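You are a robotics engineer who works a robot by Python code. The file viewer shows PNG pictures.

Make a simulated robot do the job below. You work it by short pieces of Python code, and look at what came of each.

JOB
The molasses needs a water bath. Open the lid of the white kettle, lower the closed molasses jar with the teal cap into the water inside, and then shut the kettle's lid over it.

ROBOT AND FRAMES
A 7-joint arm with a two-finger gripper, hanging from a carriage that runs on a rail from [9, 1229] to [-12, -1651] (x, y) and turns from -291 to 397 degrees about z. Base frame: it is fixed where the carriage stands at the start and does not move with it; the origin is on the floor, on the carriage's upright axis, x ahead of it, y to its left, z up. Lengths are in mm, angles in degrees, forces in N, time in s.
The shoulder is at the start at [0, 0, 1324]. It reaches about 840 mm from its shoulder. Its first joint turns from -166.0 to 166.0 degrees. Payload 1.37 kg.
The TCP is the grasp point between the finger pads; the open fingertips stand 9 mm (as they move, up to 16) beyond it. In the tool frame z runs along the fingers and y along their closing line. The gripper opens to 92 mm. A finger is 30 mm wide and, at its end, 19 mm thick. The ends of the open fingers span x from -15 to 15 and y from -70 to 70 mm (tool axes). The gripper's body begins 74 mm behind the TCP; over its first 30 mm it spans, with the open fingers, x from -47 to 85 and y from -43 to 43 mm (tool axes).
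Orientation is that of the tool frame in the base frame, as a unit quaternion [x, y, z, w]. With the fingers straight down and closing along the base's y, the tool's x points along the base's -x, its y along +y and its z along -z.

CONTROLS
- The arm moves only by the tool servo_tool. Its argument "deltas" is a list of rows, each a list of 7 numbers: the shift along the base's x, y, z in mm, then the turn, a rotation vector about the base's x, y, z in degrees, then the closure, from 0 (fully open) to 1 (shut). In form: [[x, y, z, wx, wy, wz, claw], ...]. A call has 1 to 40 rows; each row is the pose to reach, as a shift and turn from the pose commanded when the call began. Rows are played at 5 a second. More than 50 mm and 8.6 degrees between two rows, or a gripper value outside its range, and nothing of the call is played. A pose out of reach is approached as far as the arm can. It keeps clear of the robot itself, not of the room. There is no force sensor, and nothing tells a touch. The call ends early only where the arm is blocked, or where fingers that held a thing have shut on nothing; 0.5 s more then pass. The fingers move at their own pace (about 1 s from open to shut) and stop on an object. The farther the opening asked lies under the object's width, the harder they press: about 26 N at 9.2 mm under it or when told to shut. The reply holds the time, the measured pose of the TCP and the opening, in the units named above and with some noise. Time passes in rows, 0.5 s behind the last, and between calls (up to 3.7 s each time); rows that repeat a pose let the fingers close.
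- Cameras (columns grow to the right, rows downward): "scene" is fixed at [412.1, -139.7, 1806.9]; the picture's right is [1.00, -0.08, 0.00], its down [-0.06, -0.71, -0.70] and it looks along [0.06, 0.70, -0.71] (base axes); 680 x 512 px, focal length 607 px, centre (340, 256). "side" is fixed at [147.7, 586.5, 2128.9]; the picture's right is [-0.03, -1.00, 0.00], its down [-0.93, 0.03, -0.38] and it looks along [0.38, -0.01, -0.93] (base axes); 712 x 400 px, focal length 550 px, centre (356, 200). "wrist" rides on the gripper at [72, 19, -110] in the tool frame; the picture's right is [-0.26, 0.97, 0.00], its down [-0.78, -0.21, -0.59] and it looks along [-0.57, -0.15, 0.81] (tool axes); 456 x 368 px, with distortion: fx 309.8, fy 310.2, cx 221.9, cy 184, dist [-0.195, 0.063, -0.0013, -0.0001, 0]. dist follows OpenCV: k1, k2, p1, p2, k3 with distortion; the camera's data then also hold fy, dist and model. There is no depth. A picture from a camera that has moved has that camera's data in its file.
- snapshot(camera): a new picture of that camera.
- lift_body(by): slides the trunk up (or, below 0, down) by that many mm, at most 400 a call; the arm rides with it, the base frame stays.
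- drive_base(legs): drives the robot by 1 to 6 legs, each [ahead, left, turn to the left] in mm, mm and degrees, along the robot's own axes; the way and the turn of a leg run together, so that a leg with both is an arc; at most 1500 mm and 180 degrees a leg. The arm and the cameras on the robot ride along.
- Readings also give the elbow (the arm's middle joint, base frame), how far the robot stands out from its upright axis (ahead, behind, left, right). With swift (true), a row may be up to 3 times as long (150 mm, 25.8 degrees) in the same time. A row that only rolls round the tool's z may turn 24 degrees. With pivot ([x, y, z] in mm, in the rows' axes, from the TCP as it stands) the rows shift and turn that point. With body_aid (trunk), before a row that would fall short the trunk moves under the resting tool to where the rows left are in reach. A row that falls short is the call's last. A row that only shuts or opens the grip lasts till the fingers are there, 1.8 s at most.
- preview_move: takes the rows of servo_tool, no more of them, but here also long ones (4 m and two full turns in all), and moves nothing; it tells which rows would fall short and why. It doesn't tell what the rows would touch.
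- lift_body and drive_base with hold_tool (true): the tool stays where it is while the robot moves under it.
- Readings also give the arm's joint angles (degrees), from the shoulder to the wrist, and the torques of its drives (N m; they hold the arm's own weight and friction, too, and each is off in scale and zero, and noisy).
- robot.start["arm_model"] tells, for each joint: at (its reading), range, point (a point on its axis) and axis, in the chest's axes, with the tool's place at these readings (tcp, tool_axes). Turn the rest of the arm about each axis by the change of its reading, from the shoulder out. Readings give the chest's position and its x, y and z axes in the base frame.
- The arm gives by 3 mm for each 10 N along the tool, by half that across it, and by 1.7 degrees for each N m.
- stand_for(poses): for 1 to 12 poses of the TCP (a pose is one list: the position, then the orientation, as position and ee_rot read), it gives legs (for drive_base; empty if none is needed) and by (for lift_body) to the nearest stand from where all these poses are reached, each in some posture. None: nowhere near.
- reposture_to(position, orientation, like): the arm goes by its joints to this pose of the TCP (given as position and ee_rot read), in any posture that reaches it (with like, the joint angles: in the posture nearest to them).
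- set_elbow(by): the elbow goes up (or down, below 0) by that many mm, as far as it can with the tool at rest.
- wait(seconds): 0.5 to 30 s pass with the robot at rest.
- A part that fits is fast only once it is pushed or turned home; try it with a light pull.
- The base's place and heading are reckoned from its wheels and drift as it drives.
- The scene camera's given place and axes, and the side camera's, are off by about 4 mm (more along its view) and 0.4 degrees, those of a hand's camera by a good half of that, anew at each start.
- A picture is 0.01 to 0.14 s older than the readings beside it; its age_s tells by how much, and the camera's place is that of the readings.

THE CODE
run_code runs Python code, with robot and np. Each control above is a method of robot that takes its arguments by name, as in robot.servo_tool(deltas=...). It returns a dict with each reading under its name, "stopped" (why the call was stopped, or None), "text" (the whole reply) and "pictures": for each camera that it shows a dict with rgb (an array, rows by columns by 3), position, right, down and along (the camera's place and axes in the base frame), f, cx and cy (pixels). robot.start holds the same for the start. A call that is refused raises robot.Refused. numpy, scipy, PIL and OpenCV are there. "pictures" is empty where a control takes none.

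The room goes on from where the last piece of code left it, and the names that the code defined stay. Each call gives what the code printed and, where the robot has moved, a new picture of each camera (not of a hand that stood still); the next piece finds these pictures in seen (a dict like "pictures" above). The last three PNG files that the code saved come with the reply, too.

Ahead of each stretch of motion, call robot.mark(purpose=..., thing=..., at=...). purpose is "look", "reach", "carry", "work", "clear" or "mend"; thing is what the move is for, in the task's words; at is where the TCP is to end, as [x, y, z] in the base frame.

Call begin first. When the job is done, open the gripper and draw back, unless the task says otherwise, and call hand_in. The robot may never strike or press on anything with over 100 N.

Request:
begin()

```text
The code runs in /workdir/runs/start0.
time_s: 0.0
position: [112.8, 276.6, 1001.6]
ee_rot: [0.0, 1.0, 0.0, 0.0]
opening: 91.7
joint angles: [-79.5, -48.7, 91.5, 72.4, 0.0, -115.2, 79.5]
joint torques: [-0.84, 4.71, 12.13, 6.97, -0.97, 0.0, -0.1]
elbow: [5.3, 11.4, 1129.3]
trunk travel left (down, up): [-443.0, 217.0]
robot x, y, heading: [-1.1, -0.6, 0.2]
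stands out: [335.0, 94.0, 348.0, 192.0]
chest position: [-0.3, 0.6, 1323.9]
chest axes: [[1.0, 0.0, 0.0], [0.0, 1.0, 0.0], [0.0, 0.0, 1.0]]
at 0 s; pictures: scene, wrist, side
```

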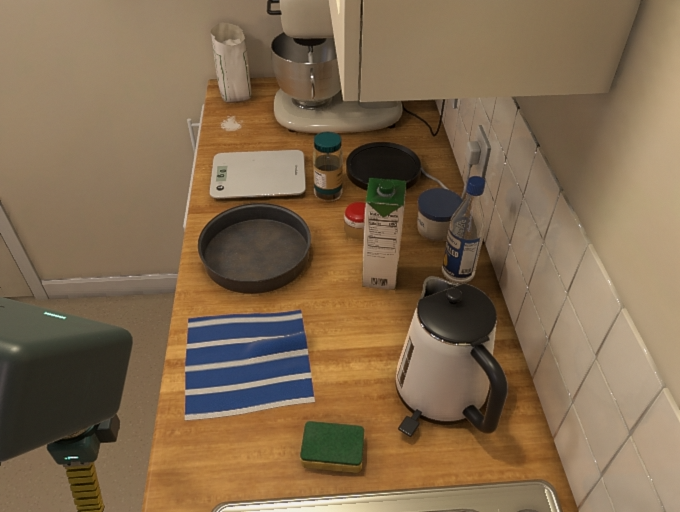

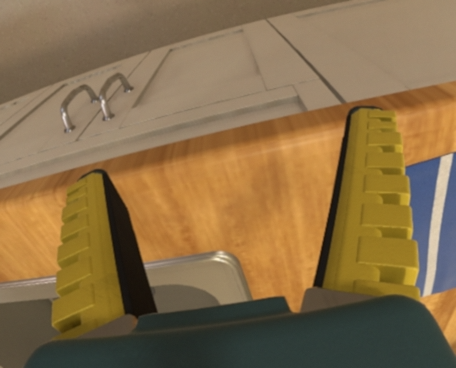

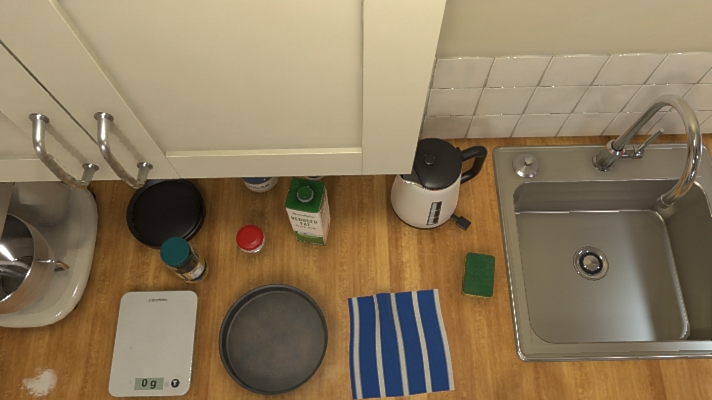

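```python
from PIL import Image
import cv2, json
print(robot.start.keys())
print(robot.start['arm_model'])
P=robot.start['pictures']
for k,v in P.items():
    print(k,{a:b for a,b in v.items() if a!='rgb'})
def crop(p,box,s,name):
    im=Image.fromarray(np.asarray(p['rgb']).astype(np.uint8)).crop(box)
    im=im.resize((int(im.width*s),int(im.height*s)),Image.BICUBIC); im.save(name)
crop(P['scene'],(380,260,530,450),6,'a.png')
crop(P['side'],(375,120,505,245),7,'b.png')
crop(P['scene'],(290,120,380,220),8,'c.png')
```

```text
dict_keys(['stopped', 'text', 'time_s', 'position', 'ee_rot', 'opening', 'joint angles', 'joint torques', 'elbow', 'trunk travel left (down, up)', 'robot x, y, heading', 'stands out', 'chest position', 'chest axes', 'pictures', 'arm_model'])
{'at': [-79.45, -48.69, 91.46, 72.4, 0.0, -115.17, 79.45], 'range': [[-164.0, 164.0], [-66.0, 124.0], [-26.0, 95.0], [2.0, 147.0], [-164.0, 164.0], [-115.0, 115.0], [-172.0, 172.0]], 'point': [[0.0, 0.0, 98.3], [0.0, 0.0, 0.0], [-21.4, -115.1, -102.9], [2.7, 14.2, -193.5], [20.8, 111.8, -185.6], [113.0, 277.0, -101.4], [113.0, 277.0, -171.4]], 'axis': [[0.0, 0.0, -1.0], [0.9831, -0.1831, 0.0], [0.9831, -0.1831, 0.0], [0.9831, -0.1831, 0.0], [0.1657, 0.8898, 0.4253], [0.9831, -0.1831, 0.0], [0.0, 0.0, -1.0]], 'slides': [False, False, False, False, False, False, False], 'tcp': [113.0, 277.0, -324.4], 'tool_axes': [[-1.0, 0.0001, 0.0], [0.0001, 1.0, 0.0], [0.0, 0.0, -1.0]]}
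scene {'position': array([ 412.1, -139.7, 1806.9]), 'right': array([ 0.9968, -0.0804,  0.    ]), 'down': array([-0.0573, -0.7107, -0.7012]), 'along': array([ 0.0564,  0.6989, -0.713 ]), 'f': 607.3, 'cx': 340.0, 'cy': 256.0, 'age_s': 0.104}
wrist {'position': array([  42.6,  297.4, 1109. ]), 'right': array([ 0.2624,  0.965 , -0.001 ]), 'down': array([ 0.7794, -0.2114,  0.5897]), 'along': array([ 0.5688, -0.1555, -0.8076]), 'f': 309.8, 'cx': 221.9, 'cy': 184.0, 'fy': 310.2, 'dist': array([-1.95e-01,  6.30e-02, -1.30e-03, -1.00e-04,  0.00e+00]), 'model': 'radial', 'age_s': 0.028}
side {'position': array([ 147.7,  586.5, 2128.9]), 'right': array([-0.0277, -0.9996,  0.    ]), 'down': array([-0.9261,  0.0257, -0.3765]), 'along': array([ 0.3764, -0.0104, -0.9264]), 'f': 549.5, 'cx': 356.0, 'cy': 200.0, 'age_s': 0.053}
at 0 s; pictures: a.png, b.png, c.png
```

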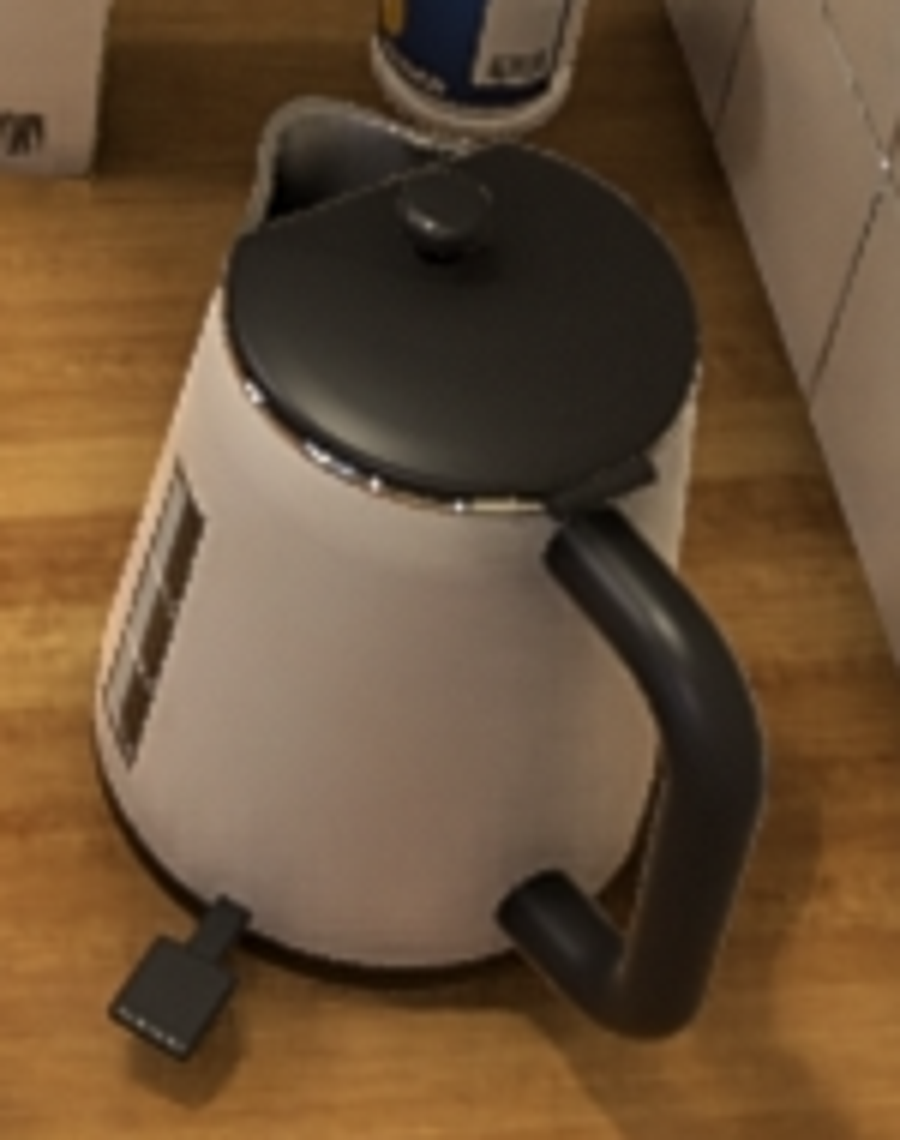

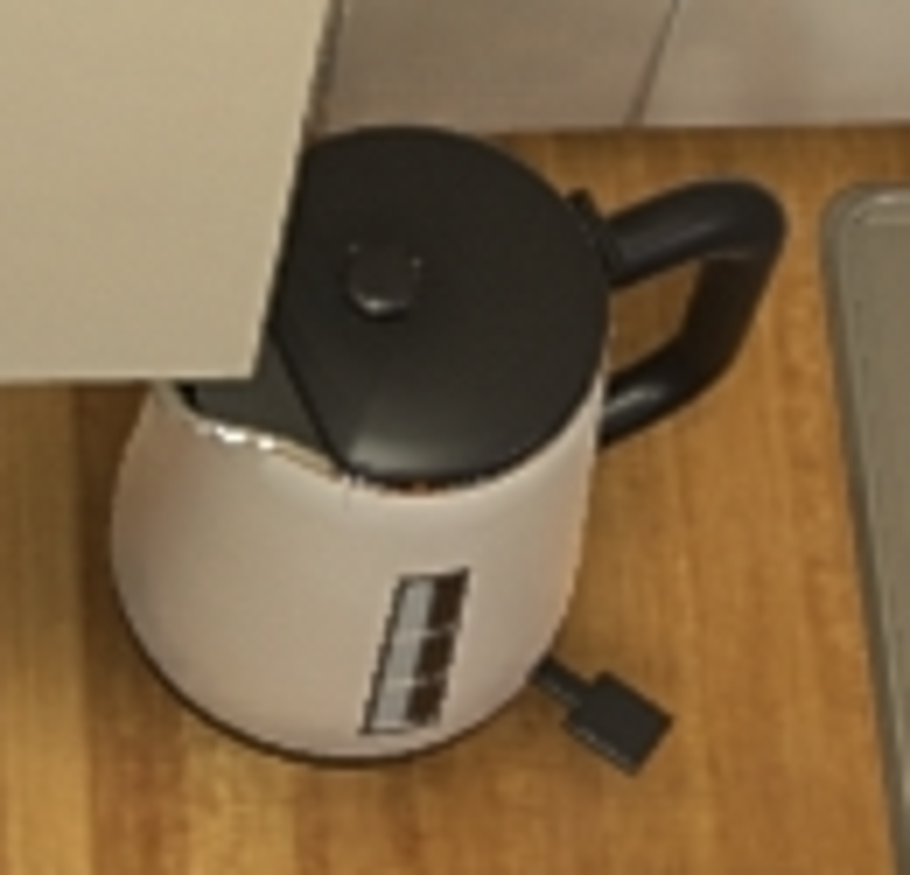

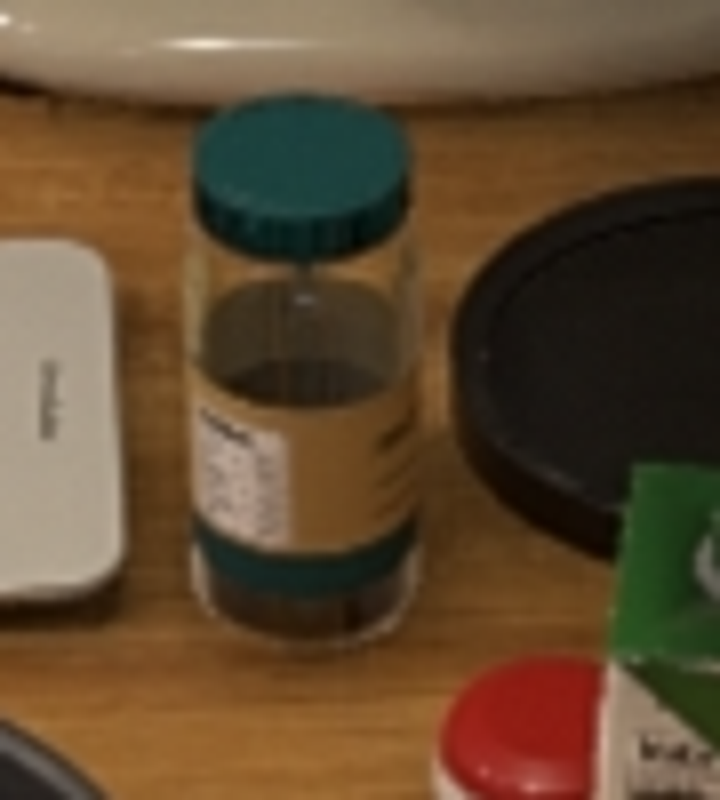

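```python
np.set_printoptions(precision=1,suppress=True)
def ray(p,u,v):
    if 'dist' in p:
        K=np.array([[p['f'],0,p['cx']],[0,p['fy'],p['cy']],[0,0,1]])
        x,y=cv2.undistortPointsIter(np.array([[[u,v]]],float),K,np.array(p['dist']),None,None,(3,100,1e-9))[0,0]
    else:
        x=(u-p['cx'])/p['f']; y=(v-p['cy'])/p['f']
    d=x*np.array(p['right'])+y*np.array(p['down'])+np.array(p['along'])
    return np.array(p['position'],float),d/np.linalg.norm(d)
def tri(*obs):
    A=np.zeros((3,3));b=np.zeros(3);rs=[]
    for p,u,v in obs:
        o,d=ray(p,u,v);M=np.eye(3)-np.outer(d,d);A+=M;b+=M@o;rs.append((o,M))
    X=np.linalg.solve(A,b)
    return X,[round(float(np.linalg.norm(M@(X-o))),1) for o,M in rs]
def onz(p,u,v,z):
    o,d=ray(p,u,v);return o+d*(z-o[2])/d[2]
def proj(p,X):
    X=np.atleast_2d(X)-np.array(p['position'])
    x=X@np.array(p['right']);y=X@np.array(p['down']);z=X@np.array(p['along'])
    x=x/z;y=y/z
    if 'dist' in p:
        k1,k2,p1,p2,k3=p['dist'];r=x*x+y*y;s=1+k1*r+k2*r*r
        x,y=x*s+2*p1*x*y+p2*(r+2*x*x),y*s+p1*(r+2*y*y)+2*p2*x*y
        return np.stack([p['f']*x+p['cx'],p['fy']*y+p['cy']],1)
    return np.stack([p['f']*x+p['cx'],p['f']*y+p['cy']],1)
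S=P['scene'];D=P['side']
a=lambda u,v:(S,380+u/6,260+v/6)
b=lambda u,v:(D,375+u/7,120+v/7)
print('knob',tri(a(447,203),b(385,272)))
print('hinge end far',tri(a(650,462),b(577,192)))
print('switch',tri(a(110,1012),b(634,772)),tri(a(185,1050),b(672,718)))
print('cap',tri((S,290+302/8,120+155/8),(D,175,250)))
print('cloth',tri((S,186,418),(D,454,396)),tri((S,314,401),(D,438,289)),tri((S,301,311),(D,348,297)))
print('cupboard corner',tri((S,360,101),(D,411,173)))
print('milk cap',tri((S,386,190),(D,306,193)))
crop(D,(140,220,230,300),9,'a.png')
crop(S,(300,0,680,200),3,'b.png')
crop(D,(220,120,450,260),5,'c.png')
```

```text
knob (array([ 628.4,  424.6, 1141.9]), [4.6, 4.6])
hinge end far (array([ 666.1,  362. , 1117. ]), [3.8, 3.8])
switch (array([544.4, 325. , 942.7]), [3.7, 3.7]) (array([561.7, 311.3, 945.5]), [3.7, 3.7])
cap (array([ 477.5,  941.8, 1061.9]), [4.7, 4.7])
cloth (array([198.7, 382.8, 916.7]), [4.3, 4.3]) (array([415.5, 395.9, 923.8]), [3.5, 3.5]) (array([402.6, 595.6, 917.2]), [5.5, 5.5])
cupboard corner (array([ 482.9,  499.2, 1415.5]), [5.4, 5.4])
milk cap (array([ 562.1,  671.7, 1138.6]), [5.1, 5.1])
at 0 s; pictures: a.png, b.png, c.png
```

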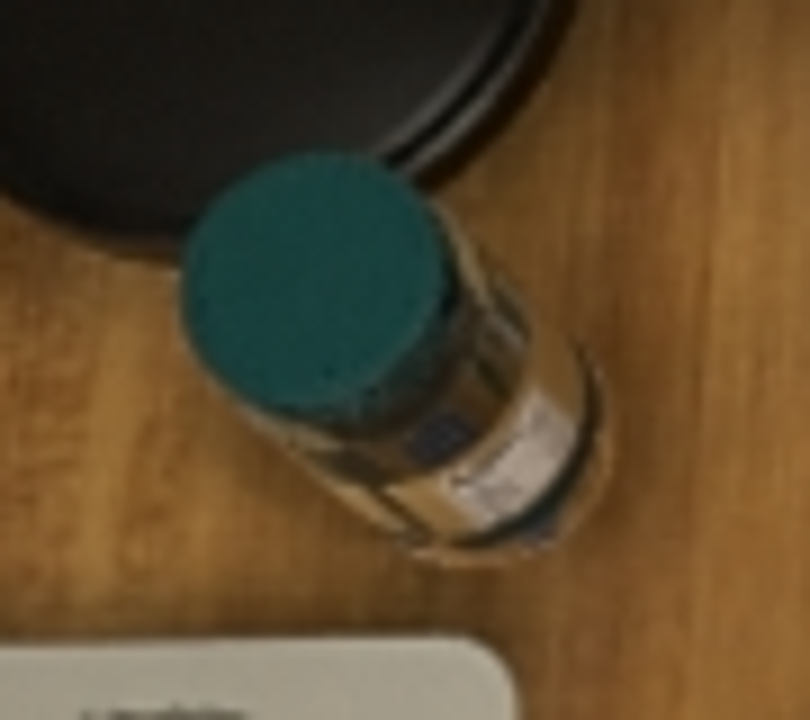

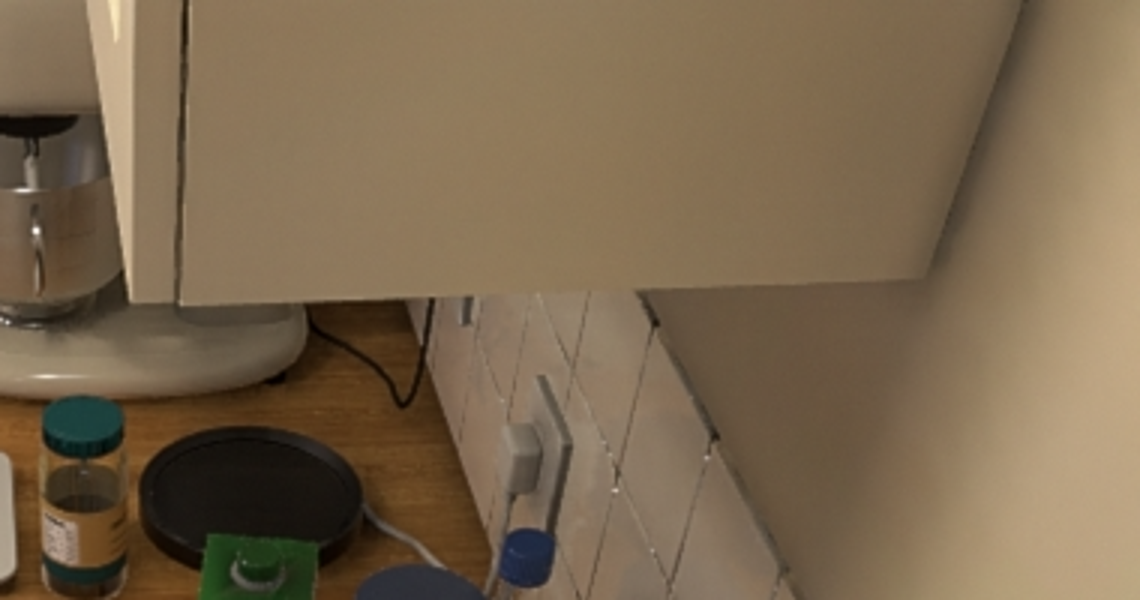

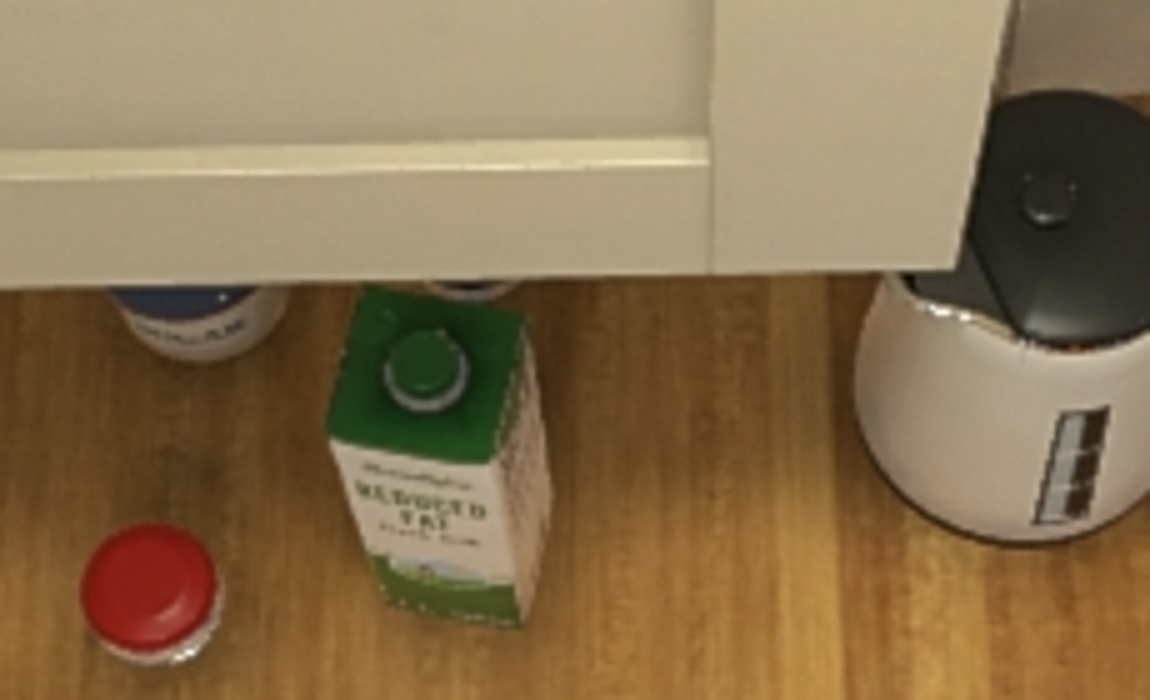

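```python
def avg(cam,n=6):
    ps=[robot.snapshot(camera=cam)['pictures'][cam] for _ in range(n)]
    p=dict(ps[-1]); p['rgb']=np.mean([np.asarray(q['rgb'],float) for q in ps],0)
    for k in ['position','right','down','along']:
        p[k]=np.mean([q[k] for q in ps],0)
    return p
def crop(p,box,s,name,g=1.0,pts=None,grid=None):
    x0,y0,x1,y1=box
    im=np.asarray(p['rgb'],float)[y0:y1,x0:x1]
    im=255*(im/255)**g
    im=cv2.resize(im,None,fx=s,fy=s,interpolation=cv2.INTER_CUBIC).clip(0,255).astype(np.uint8).copy()
    if pts is not None:
        for X,c in pts:
            for u,v in proj(p,X):
                cv2.circle(im,(int(round((u-x0)*s)),int(round((v-y0)*s))),1,c,-1)
    Image.fromarray(im).save(name)
S=avg('scene');D=avg('side');W0=avg('wrist',3)
crop(S,(405,265,515,375),9,'a.png',0.55)
crop(D,(385,128,495,238),9,'b.png',0.55)
crop(S,(0,280,200,512),4,'c.png',0.7)
```

```text
at 0 s; pictures: a.png, b.png, c.png
```

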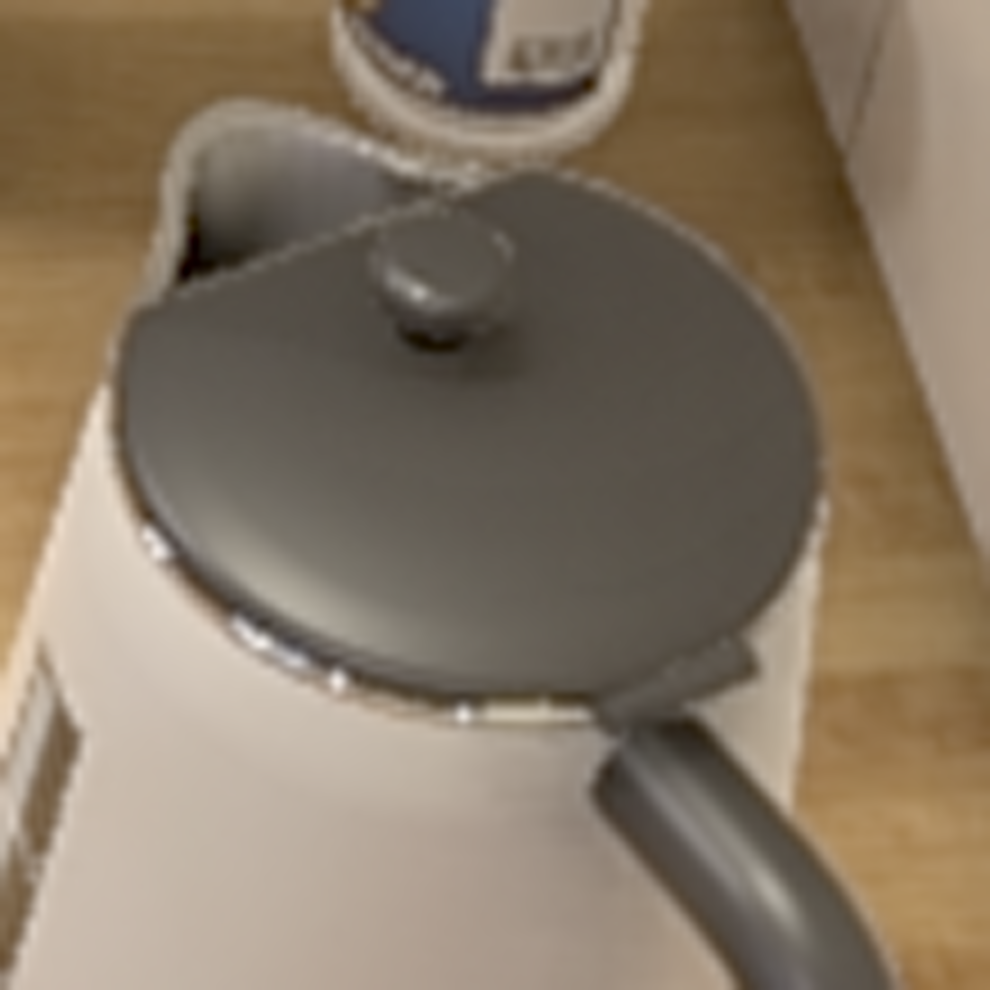

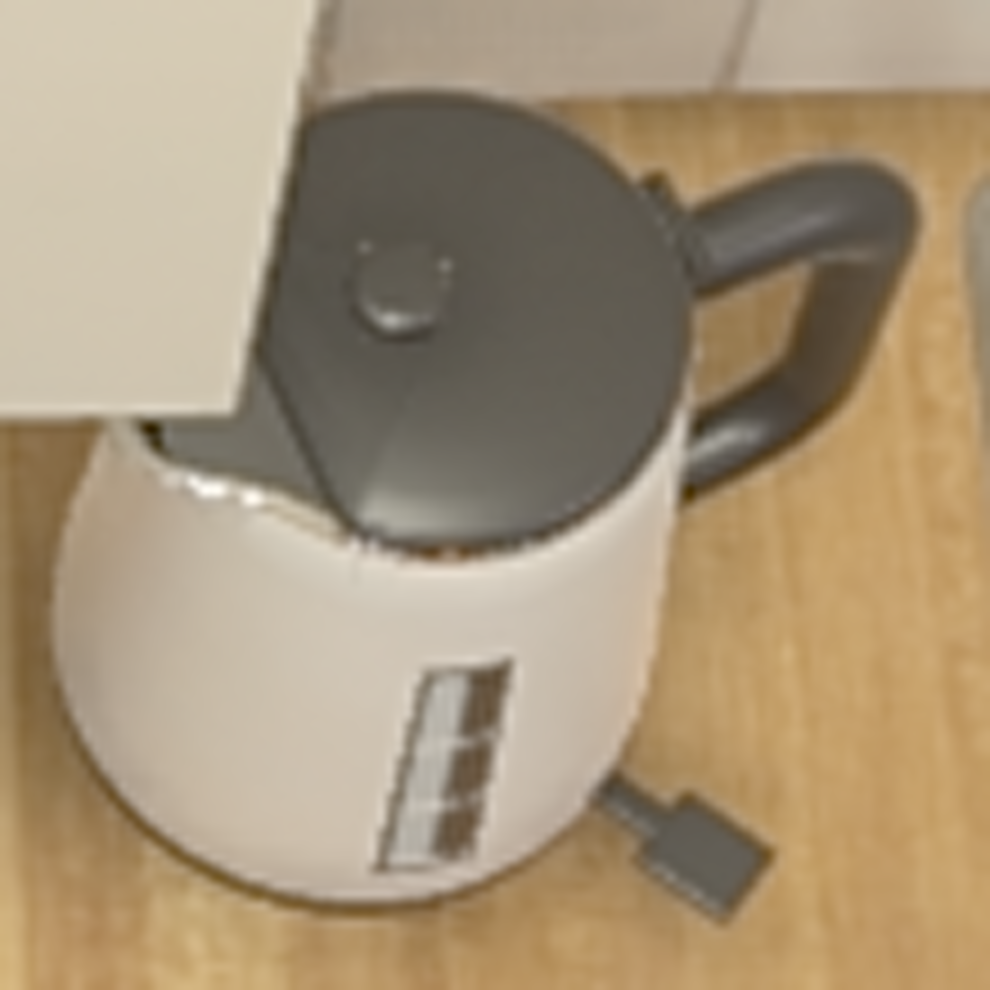

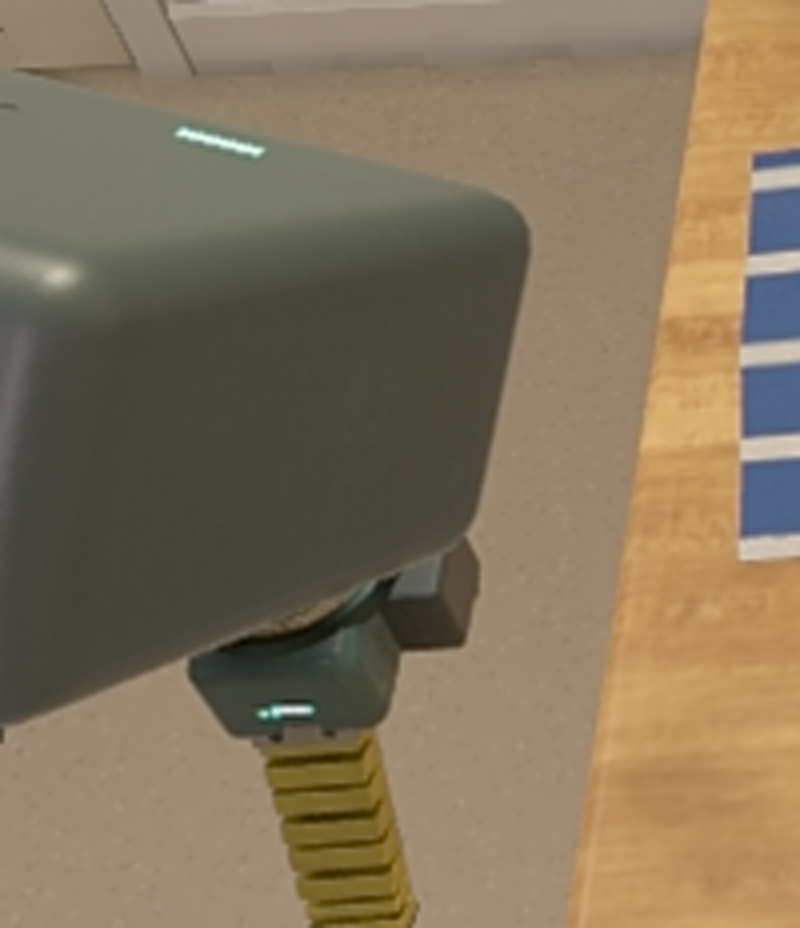

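```python
from scipy.optimize import least_squares
from scipy.spatial.transform import Rotation as Rot, Slerp
a=lambda u,v:(S,405+u/9,265+v/9)
b=lambda u,v:(D,385+u/9,128+v/9)
rimS=[(116,390),(128,470),(190,570),(280,640),(400,690),(520,702),(790,580),(822,460),(790,345),(700,240),(600,185)]
rimD=[(330,108),(430,90),(520,107),(620,172),(692,310),(665,430),(590,505),(520,540),(440,550)]
def fitc(pts):
    pts=np.array(pts)[:,:2]
    r=least_squares(lambda q:np.linalg.norm(pts-q[:2],axis=1)-q[2],[*pts.mean(0),50])
    return r.x,np.abs(r.fun).max().round(1)
for z in [1105,1110,1115,1120]:
    print(z,fitc([onz(*a(*q),z) for q in rimS]),fitc([onz(*b(*q),z) for q in rimD]))
z=1115
print('hinge S',onz(*a(603,718),z),onz(*a(750,652),z),'D',onz(*b(652,178),z))
print('cut S',onz(*a(135,315),z),onz(*a(535,170),z),'D',onz(*b(350,525),z),onz(*b(257,345),z))
print('spout',onz(*a(215,105),z))
print('knob',tri(a(443,258),b(403,280)), onz(*a(372,265),1138),onz(*a(516,265),1138),onz(*b(352,290),1138),onz(*b(455,290),1138))
print('cupb',tri((S,343.5,101),(D,411,174)),onz(S,609,92,1415))
print('wall',onz(D,470,138,917),onz(D,700,135,917),onz(S,575,500,917),onz(S,437,110,917))
print('edge',onz(S,143,500,917),onz(S,207,85,917))
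print('bottle base',onz(S,459,272,917), onz(S,476,182,1150),onz(S,476,182,1170))
print('jar base',onz(S,328.3,191,917),onz(D,194,270.5,917))
print('faucet',onz(D,603,160,930),[onz(D,680,100,z) for z in (1150,1200,1250)])
print('trunk block',[onz(S,130,335,z) for z in (1400,1450,1500,1550)])
crop(W0,(0,0,456,368),2,'a.png',0.7)
```

```text
1105 (array([631.8, 419.7,  58.4]), np.float64(0.7)) (array([641.8, 412.6,  58.4]), np.float64(0.8))
1110 (array([630.2, 415.8,  58. ]), np.float64(0.7)) (array([639.4, 413.5,  58.1]), np.float64(0.8))
1115 (array([628.6, 411.8,  57.6]), np.float64(0.6)) (array([637. , 414.3,  57.8]), np.float64(0.8))
1120 (array([627.1, 407.8,  57.2]), np.float64(0.6)) (array([634.6, 415.2,  57.5]), np.float64(0.8))
hinge S [ 636.7  350.3 1115. ] [ 662.6  360.9 1115. ] D [ 670.6  361.8 1115. ]
cut S [ 578.4  437.2 1115. ] [ 651.7  463.6 1115. ] D [ 585.5  437.8 1115. ] [ 630.6  455.5 1115. ]
spout [ 600.2  482.8 1115. ]
knob (array([ 628. ,  425.1, 1141.7]), [4.5, 4.5]) [ 612.8  425.4 1138. ] [ 636.   423.5 1138. ] [ 632.6  436.4 1138. ] [ 632.   413.5 1138. ]
cupb (array([ 470.2,  499.1, 1420.5]), [2.7, 2.7]) [ 796.3  500.3 1415. ]
wall [799.1 283.9 917. ] [ 791.7 -291.9  917. ] [787.  202.3 917. ] [ 787. 1261.  917.]
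edge [152.7 253.4 917. ] [ 160.5 1442.5  917. ]
bottle base [716.5 668.6 917. ] [ 712.1  663.7 1150. ] [ 703.   639.2 1170. ]
jar base [472.5 943.5 917. ] [478.1 944.1 917. ]
faucet [723.  -29.1 930. ] [array([ 750.9, -103.2, 1150. ]), array([ 720.1,  -68. , 1200. ]), array([ 689.3,  -32.8, 1250. ])]
trunk block [array([ 262.5,  181.2, 1400. ]), array([ 280.9,  141.8, 1450. ]), array([ 299.2,  102.3, 1500. ]), array([ 317.6,   62.9, 1550. ])]
at 0 s; pictures: a.png
```

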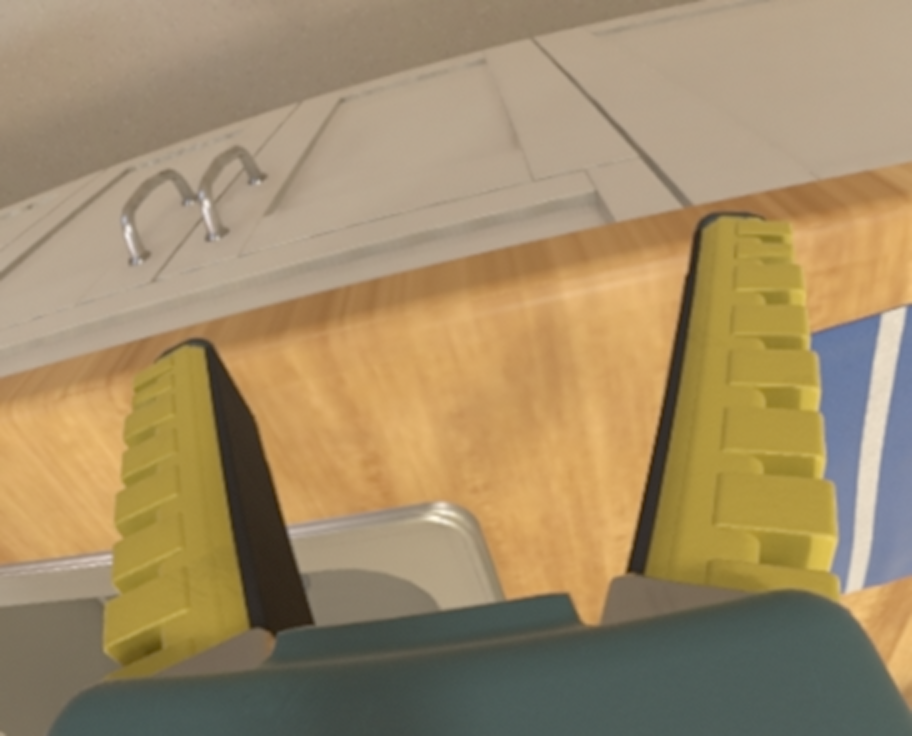

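```python
R0=Rot.from_quat(robot.start['ee_rot']).as_matrix(); p0=np.array([113,277,999.6])
print(W0['position'],R0.T@(W0['position']-p0))
CAMT=dict(position=np.array([72,19,-110.]),right=R0.T@W0['right'],down=R0.T@W0['down'],along=R0.T@W0['along'],f=W0['f'],fy=W0['fy'],cx=W0['cx'],cy=W0['cy'],dist=W0['dist'])
def onx(p,u,v,x):
    o,d=ray(p,u,v);return o+d*(x-o[0])/d[0]
for n,q in dict(Rin_tip=(698,220),Rout_tip=(790,222),Rin_base=(630,572),Rout_base=(836,560),Rmid_out=(820,420),Lin_tip=(208,342),Lout_tip=(135,378),Lin_base=(268,628),Lout_base=(104,630)).items():
    print(n,onx(CAMT,q[0]/2,q[1]/2,15))
print(onx(CAMT,256/2,420/2,-15),onx(CAMT,314/2,624/2,-15))
AM=robot.start['arm_model']
def fk(q,chest=np.array([0,0,1324.]),CA=np.eye(3)):
    T=np.eye(4);pts=[]
    for i in range(7):
        p=np.array(AM['point'][i]);ax=np.array(AM['axis'][i]);ax=ax/np.linalg.norm(ax)
        pts.append(T[:3,:3]@p+T[:3,3])
        R=Rot.from_rotvec(ax*np.radians(q[i]-AM['at'][i])).as_matrix()
        M=np.eye(4);M[:3,:3]=R;M[:3,3]=p-R@p;T=T@M
    pts.append(T[:3,:3]@np.array(AM['tcp'])+T[:3,3])
    return (CA@np.array(pts).T).T+chest, CA@T[:3,:3]@np.array(AM['tool_axes']).T
pts,_=fk(AM['at']);print(pts,np.linalg.norm(np.diff(pts,axis=0),axis=1))
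print(fk([0]*7))
s=robot.snapshot(camera='wrist');print(s['text'])
```

```text
[  42.6  297.4 1109. ] [  70.4   20.4 -109.4]
Rin_tip [15.  55.4  1.7]
Rout_tip [15.  70.5 -7. ]
Rin_base [ 15.   23.6 -72.4]
Rout_base [ 15.   44.  -76.2]
Rmid_out [ 15.   51.1 -57. ]
Lin_tip [ 15.  -50.1  -0.3]
Lout_tip [ 15.  -66.2  -7.9]
Lin_base [ 15.  -17.7 -72.7]
Lout_base [ 15.  -42.7 -70.8]
[-15.  -55.1   8.8] [-15.  -28.  -53.3]
[[   0.     0.  1422.3]
 [   0.     0.  1324. ]
 [ -21.4 -115.1 1221.1]
 [   2.7   14.2 1130.5]
 [  20.8  111.8 1138.4]
 [ 113.   277.  1222.6]
 [ 113.   277.  1152.6]
 [ 113.   277.   999.6]] [ 98.3 155.9 159.7  99.6 207.1  70.  153. ]
(array([[   0. ,    0. , 1422.3],
       [   0. ,    0. , 1324. ],
       [   0. ,   -0. , 1168.1],
       [  35. ,   -0.1, 1012.3],
       [  -0. ,    0. ,  919.1],
       [  -0.1,  -60.4,  721. ],
       [  -0.1,  -60.4,  651. ],
       [  -0.1,  -60.4,  498. ]]), array([[-1.,  0.,  0.],
       [ 0.,  1.,  0.],
       [ 0.,  0., -1.]]))
taken
at 0 s; pictures: none, as the robot has not moved
```

```python
Wc=np.array([113,277,1222.6]);f_=np.array(AM['axis'][4]);l_=np.array(AM['axis'][5]);n_=np.cross(l_,f_)
for L in (20,35,50,65):
    out=[]
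    for q in [(131,333),(118,413),(18,350),(0,461)]:
        o,d=ray(S,*q);t=(L-(o-Wc)@l_)/(d@l_);X=o+t*d-Wc;out.append((round(X@f_),round(X@n_)))
    print(L,out)
Z=np.array([0,0,1.])
def azv(deg):return np.array([np.cos(np.radians(deg)),np.sin(np.radians(deg)),0])
def handR(az,tilt):
    # fingers point to azimuth az, tilt from straight down, camera underneath/behind
    t=np.radians(tilt);z=azv(az)*np.sin(t)-Z*np.cos(t);y=azv(az+90);x=np.cross(y,z)
    return np.stack([x,y,z],1)
RNG=np.array(AM['range'])
def ik(p,R,chest,q0,w=0.02):
    q0=np.clip(q0,RNG[:,0]+.01,RNG[:,1]-.01)
    def res(q):
        pts,Rq=fk(q,chest)
        return np.r_[pts[-1]-p,200*Rot.from_matrix(Rq@R.T).as_rotvec(),w*(q-q0)]
    r=least_squares(res,q0,bounds=(RNG[:,0],RNG[:,1]))
    return r.x,np.linalg.norm(r.fun[:6])
h=azv(21);u=azv(111);C=np.array([632.8,413,1115]);H=C-60*u+2*Z;K=np.array([628,425,1137.])
for az,tilt,by,bz in [(0,50,200,1400),(10,50,200,1400),(-10,50,200,1400),(0,50,200,1324)]:
    print('az',az,tilt,by,bz);q=np.array([-30,20,40,60,0,-60,30.])
    for ang in (0,25,50,75,100,110):
        Q=Rot.from_rotvec(h*np.radians(ang)).as_matrix()
        ch=np.array([1.5,by,bz]);q,e=ik(H+Q@(K-H),Q@handR(az,tilt),ch,q)
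        print(ang,q,round(e,1),fk(q,ch)[0][5],fk(q,ch)[0][3])
```

```text
20 [(80, -157), (-30, -170), (6, 102), (-97, 83)]
35 [(73, -122), (-32, -134), (3, 127), (-96, 109)]
50 [(67, -86), (-34, -98), (0, 152), (-95, 134)]
65 [(60, -50), (-36, -61), (-4, 176), (-94, 160)]
az 0 50 200 1400
0 [-32.3  27.6  30.4  47.7 -27.3 -63.3  35.2] 0.0 [ 457.2  425.  1280.3] [ 189.8  319.2 1208.9]
25 [-23.9  27.4  36.4  52.3  -0.8 -70.4  34.5] 0.0 [ 486.4  348.8 1321.7] [ 209.1  291.9 1224.3]
50 [-13.   29.8  37.3  52.1  25.4 -73.9  37.5] 0.0 [ 519.2  263.5 1324.8] [ 230.1  252.7 1236.3]
75 [ -2.4  35.3  32.   46.9  51.4 -73.6  39.3] 0.0 [ 549.3  184.9 1288.9] [ 248.6  210.1 1244.8]
100 [  5.9  47.4  16.9  36.5  76.8 -72.8  35.7] 0.0 [ 571.2  127.9 1220.7] [ 270.5  172.4 1258.6]
110 [  8.3  60.5   0.3  30.1  87.5 -73.6  30.2] 0.0 [ 576.6  113.7 1187.2] [ 287.3  158.4 1277.9]
az 10 50 200 1400
0 [-29.7  23.8  33.8  51.  -17.1 -61.5  21.4] 0.0 [ 459.8  395.3 1280.3] [ 186.7  305.8 1203.6]
25 [-20.9  24.2  38.4  54.4   8.7 -67.8  22.6] 0.0 [ 488.   321.7 1309.6] [ 205.5  277.7 1217. ]
50 [-10.3  27.   37.9  53.3  34.4 -70.2  26.3] 0.0 [ 518.1  243.3 1302.8] [ 224.4  240.5 1226.4]
75 [ -0.6  32.7  31.5  47.8  59.7 -69.6  28. ] 0.0 [ 544.3  175.  1261.2] [ 241.3  202.4 1232.7]
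100 [  6.6  44.5  16.5  37.5  84.8 -69.4  24.5] 0.0 [ 561.8  129.6 1192.6] [ 262.3  169.7 1243.9]
110 [  8.7  55.9   2.2  31.   95.3 -70.8  19.6] 0.0 [ 565.5  119.8 1160.3] [ 278.2  157.8 1260. ]
az -10 50 200 1400
0 [-34.4  33.2  25.8  42.9 -35.8 -66.3  48.4] 0.0 [ 459.8  454.6 1280.3] [ 197.1  334.  1219.6]
25 [-26.4  32.4  33.3  48.8  -8.8 -73.9  45.4] 0.0 [ 489.9  376.2 1333. ] [ 216.3  306.7 1236. ]
50 [-15.3  34.5  35.3  49.3  18.  -78.3  47.3] 0.0 [ 525.2  284.2 1345.3] [ 239.4  265.2 1250.6]
75 [ -4.   40.1  30.5  44.3  44.6 -78.4  48.8] 0.0 [ 559.   196.  1314.7] [ 260.   218.1 1262.2]
100 [  5.1  54.4  13.2  33.3  70.5 -77.   44.1] 0.0 [ 585.1  128.2 1247.1] [ 284.6  174.9 1282.4]
110 [  7.7  72.4 -12.4  30.5  80.8 -76.7  38. ] 3.0 [ 588.1  111.  1213.6] [ 299.9  159.6 1305.4]
az 0 50 200 1324
0 [-32.4  31.5  35.7  48.4 -25.6 -72.2  30.5] 0.0 [ 457.2  425.  1280.3] [ 202.9  327.9 1162.9]
25 [-23.9  33.2  40.6  50.9  -0.8 -79.1  34.4] 0.0 [ 486.4  348.8 1321.7] [ 225.3  299.1 1183.8]
50 [-13.   35.5  41.5  50.2  24.6 -81.3  41. ] 0.0 [ 519.2  263.5 1324.8] [ 245.4  256.4 1196.5]
75 [ -2.5  38.9  37.6  46.1  49.7 -78.9  46.1] 0.0 [ 549.3  184.9 1288.8] [ 258.8  211.2 1200.3]
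100 [  5.5  44.8  27.7  39.1  73.7 -75.3  46.7] 0.0 [ 571.2  127.8 1220.7] [ 269.2  174.  1200. ]
110 [  7.8  48.7  21.5  35.3  83.2 -74.4  45.3] 0.0 [ 576.7  113.6 1187.2] [ 274.4  162.4 1201.2]
at 0 s; pictures: none, as the robot has not moved
```

```python
print({k:v for k,v in s.items() if k!='pictures'})
print(np.array([robot.snapshot(camera='wrist')['pictures']['wrist']['position'] for _ in range(4)]))
def pose(p,R):return [*map(float,p),*map(float,Rot.from_matrix(R).as_quat())]
ps=[]
for ang in (0,50,100):
    Q=Rot.from_rotvec(h*np.radians(ang)).as_matrix();ps.append(pose(H+Q@(K-H),Q@handR(0,48)))
print(robot.stand_for(poses=ps))
print(robot.stand_for(poses=[pose([631,418,1262],handR(21,20)),pose([631,418,1065],handR(21,20))]))
def show(r):
    print('stopped:',r['stopped'])
    for k in ['time_s','position','ee_rot','opening','joint angles','joint torques','elbow','robot x, y, heading','stands out','chest position']:print(k,r.get(k))
def rows_for(path):
    return [[*map(float,p-cmd['p']),*map(float,np.degrees(Rot.from_matrix(R@cmd['R'].T).as_rotvec())),float(np.clip(c,0,1))] for p,R,c in path]
from scipy.interpolate import PchipInterpolator
def smooth(wps,step=30,astep=6,nmin=3):
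    wps=[(cmd['p'],cmd['R'],cmd['c'])]+[(np.array(p,float),R,c) for p,R,c in wps]
    d=[max(np.linalg.norm(b[0]-a[0])/step,np.degrees(Rot.from_matrix(b[1]@a[1].T).magnitude())/astep,1e-3) for a,b in zip(wps,wps[1:])]
    t=np.r_[0,np.cumsum(d)];n=max(nmin,int(np.ceil(t[-1]*1.25)))
    x=np.linspace(0,1,n+1)[1:];x=0.5*x+0.5*(3*x*x-2*x**3);tt=np.clip(x*t[-1],0,t[-1])
    pp=PchipInterpolator(t,np.array([w[0] for w in wps]))(tt)
    RR=Slerp(t,Rot.from_matrix([w[1] for w in wps]))(tt).as_matrix()
    cc=np.interp(tt,t,[w[2] for w in wps])
    return list(zip(pp,RR,cc))
LOG=[]
def play(path,**kw):
    r=robot.servo_tool(deltas=rows_for(path),**kw)
    cmd.update(p=np.array(path[-1][0]),R=path[-1][1],c=path[-1][2]);LOG.append(r)
    show(r);print('cmd',cmd['p'],'err',np.array(r['position'])-cmd['p'],np.degrees((Rot.from_quat(r['ee_rot'])*Rot.from_matrix(cmd['R']).inv()).as_rotvec()))
    return r
def sync(r,c):
    cmd.update(p=np.array(r['position'],float),R=Rot.from_quat(r['ee_rot']).as_matrix(),c=c)
cmd={};sync(robot.start,0)
```

```text
{'stopped': None, 'text': 'taken', 'taken': ''}
[[  42.6  297.4 1109. ]
 [  42.6  297.4 1109. ]
 [  42.6  297.4 1109. ]
 [  42.6  297.4 1109. ]]
{'stopped': None, 'text': 'legs: [[1.6, 230.2, 0.0]]\nby: -100.0', 'legs': [[1.6, 230.2, 0.0]], 'by': -100.0, 'pictures': {}}
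{'stopped': None, 'text': 'legs: [[2.6, 368.2, 0.0]]\nby: 0.0', 'legs': [[2.6, 368.2, 0.0]], 'by': 0.0, 'pictures': {}}
at 0 s; pictures: scene, wrist, side
```

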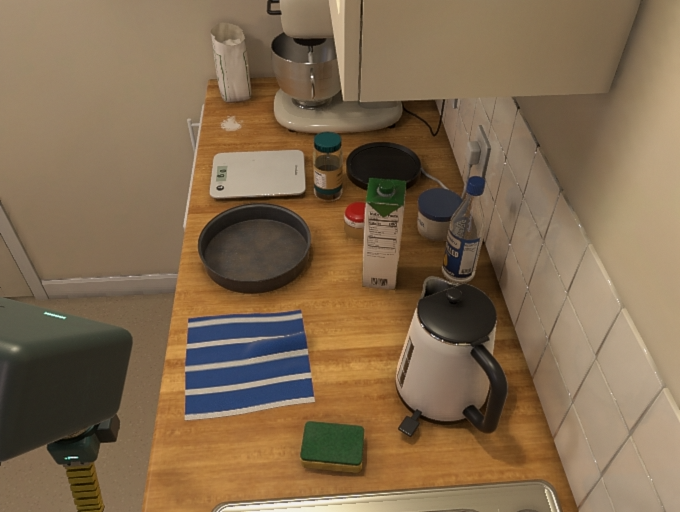

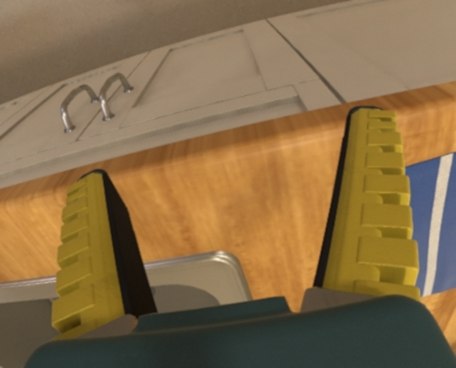

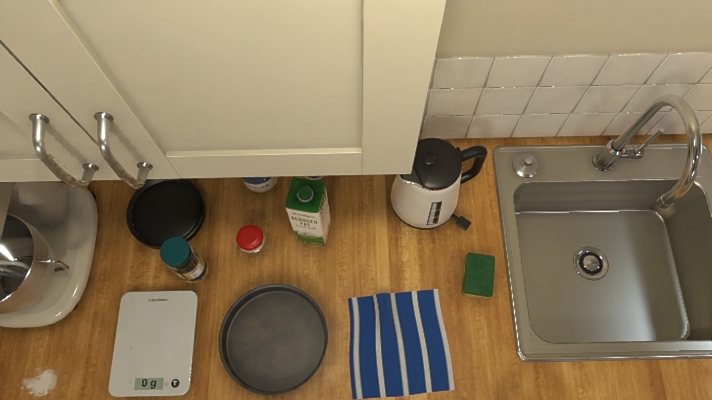

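```python
robot.mark(purpose='reach',thing="knob of the white kettle's lid",at=[628,425,1137])
r=robot.drive_base(legs=[[1.6,220,0]]);show(r);sync(r,0)
path=smooth([([400,425,1200],handR(5,42),0.35)],step=35)
print(len(path));print(robot.preview_move(deltas=rows_for(path))['text'])
```

```text
stopped: None
time_s 1.9
position [114.1, 495.2, 999.7]
ee_rot [0.0, 1.0, 0.0, 0.0]
opening 91.7
joint angles [-79.5, -48.7, 91.5, 72.4, 0.0, -115.2, 79.5]
joint torques [-0.95, 4.09, 11.88, 7.36, -1.03, 0.08, -0.11]
elbow [4.1, 231.5, 1131.5]
robot x, y, heading [-1.4, 222.1, -0.2]
stands out [335.0, 94.0, 348.0, 192.0]
chest position [0.8, 219.1, 1323.5]
13
would fall short: row 3, 4, 5 (row 3: joint 3, 6 at its end (1 is at the shoulder); short by 19.0 mm and 2.0 degrees; another posture of the arm reaches the last pose; with body_aid the robot looks for a place from which the rows are in reach)
at 2 s; pictures: scene, wrist, side
```

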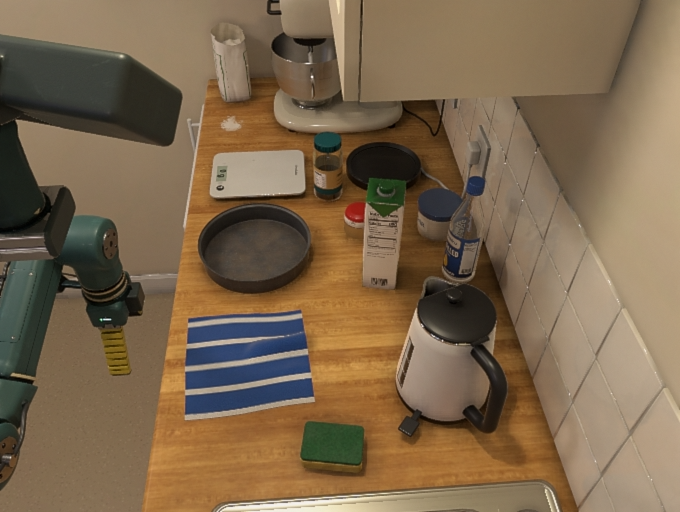

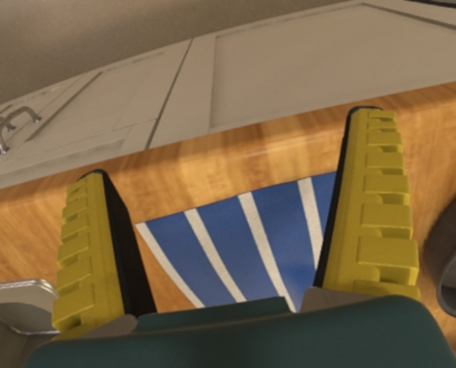

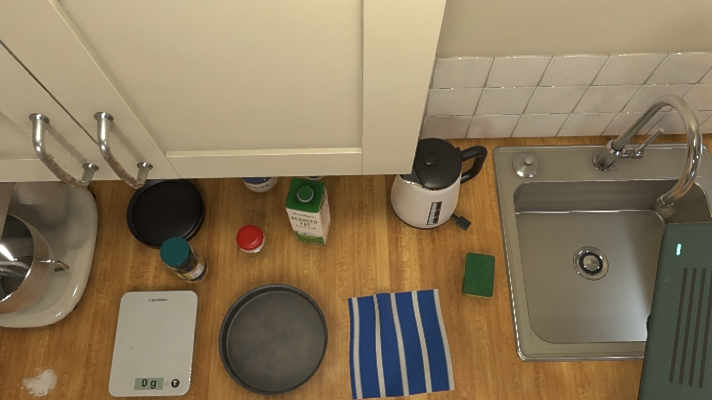

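```python
S1=avg('scene',4);r1=r;W1=seen['wrist']
path=smooth([([290,470,1045],handR(3,18),0.15),([455,425,1195],handR(5,42),0.35)],step=35)
print(len(path));print(robot.preview_move(deltas=rows_for(path))['text'])
pts,_=fk(r['joint angles'],np.array(r['chest position']))
tp=np.array(r['position'])
fing=np.array([[sx*15,sy*y,z] for sx in(-1,1) for sy in (-1,1) for y,z in((70,0),(52,9))])
crop(S1,(20,200,170,390),6,'a.png',0.6,pts=[(pts[5:],(255,0,0)),(tp+fing@R0.T,(0,0,255))])
```

```text
15
every row is in reach
at 2 s; pictures: scene, wrist, side, a.png
```

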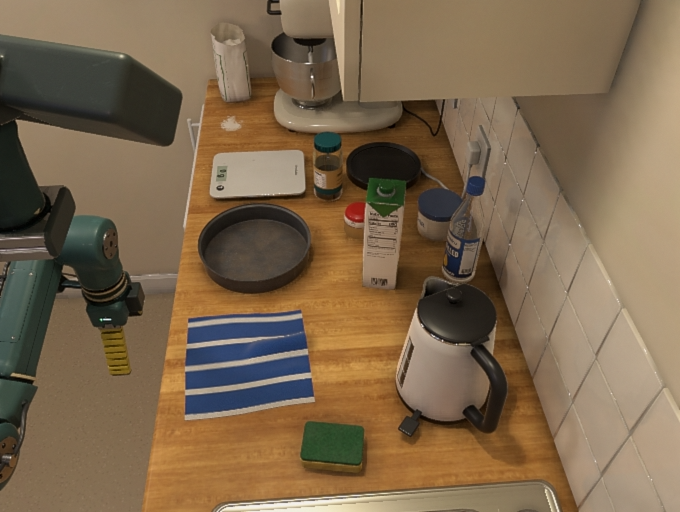

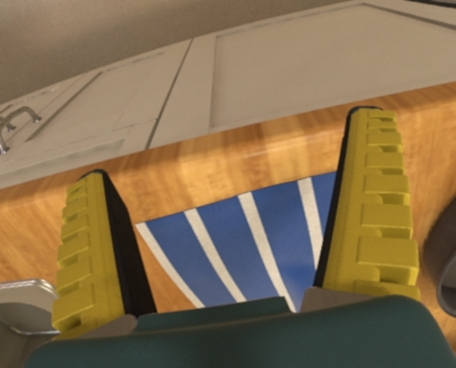

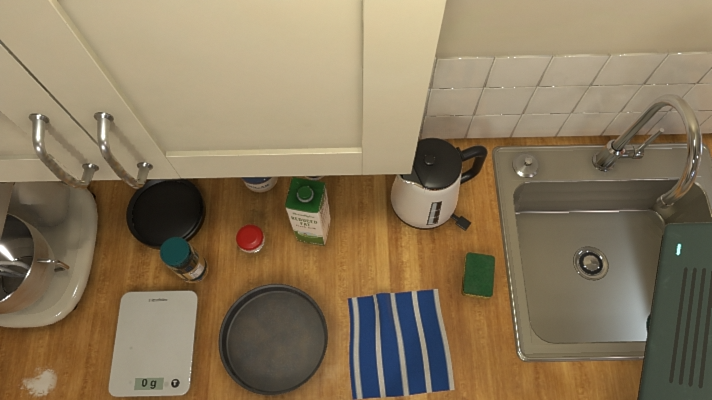

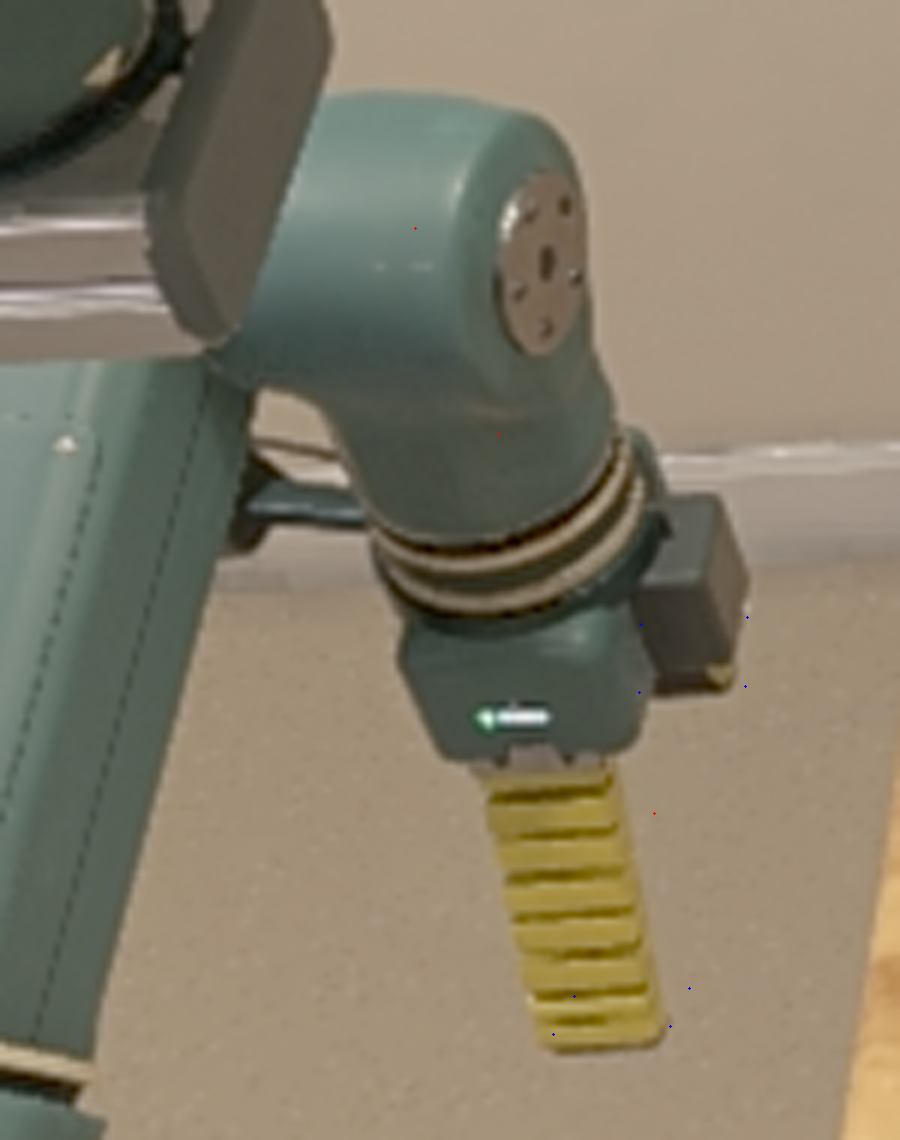

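```python
robot.mark(purpose='reach',thing="knob of the white kettle's lid",at=[628,425,1137])
r=play(path);r2=r
W2=avg('wrist',3);S2=avg('scene',3);D2=avg('side',3)
def circ(c,rad,n=60,e1=np.array([1,0,0.]),e2=np.array([0,1,0.])):
    t=np.linspace(0,2*np.pi,n,endpoint=False);return np.array(c)+rad*(np.outer(np.cos(t),e1)+np.outer(np.sin(t),e2))
crop(W2,(0,0,456,368),2.5,'a.png',0.6,pts=[(circ(C,58),(255,0,0)),(circ(K,11.5,20),(0,255,0))])
```

```text
stopped: None
time_s 5.5
position [455.0, 425.8, 1195.6]
ee_rot [-0.042, 0.933, 0.017, 0.356]
opening 59.8
joint angles [-41.1, -10.0, 89.2, 52.5, -23.1, -95.3, 26.1]
joint torques [-1.43, 9.47, 12.7, 6.9, -1.31, 0.75, -0.05]
elbow [102.1, 305.8, 1177.3]
robot x, y, heading [-0.9, 219.4, 0.1]
stands out [479.0, 95.0, 292.0, 94.0]
chest position [1.2, 218.6, 1323.3]
cmd [ 455.  425. 1195.] err [0.  0.8 0.6] [0.1 0.2 0.2]
at 5 s; pictures: scene, wrist, side, a.png
```

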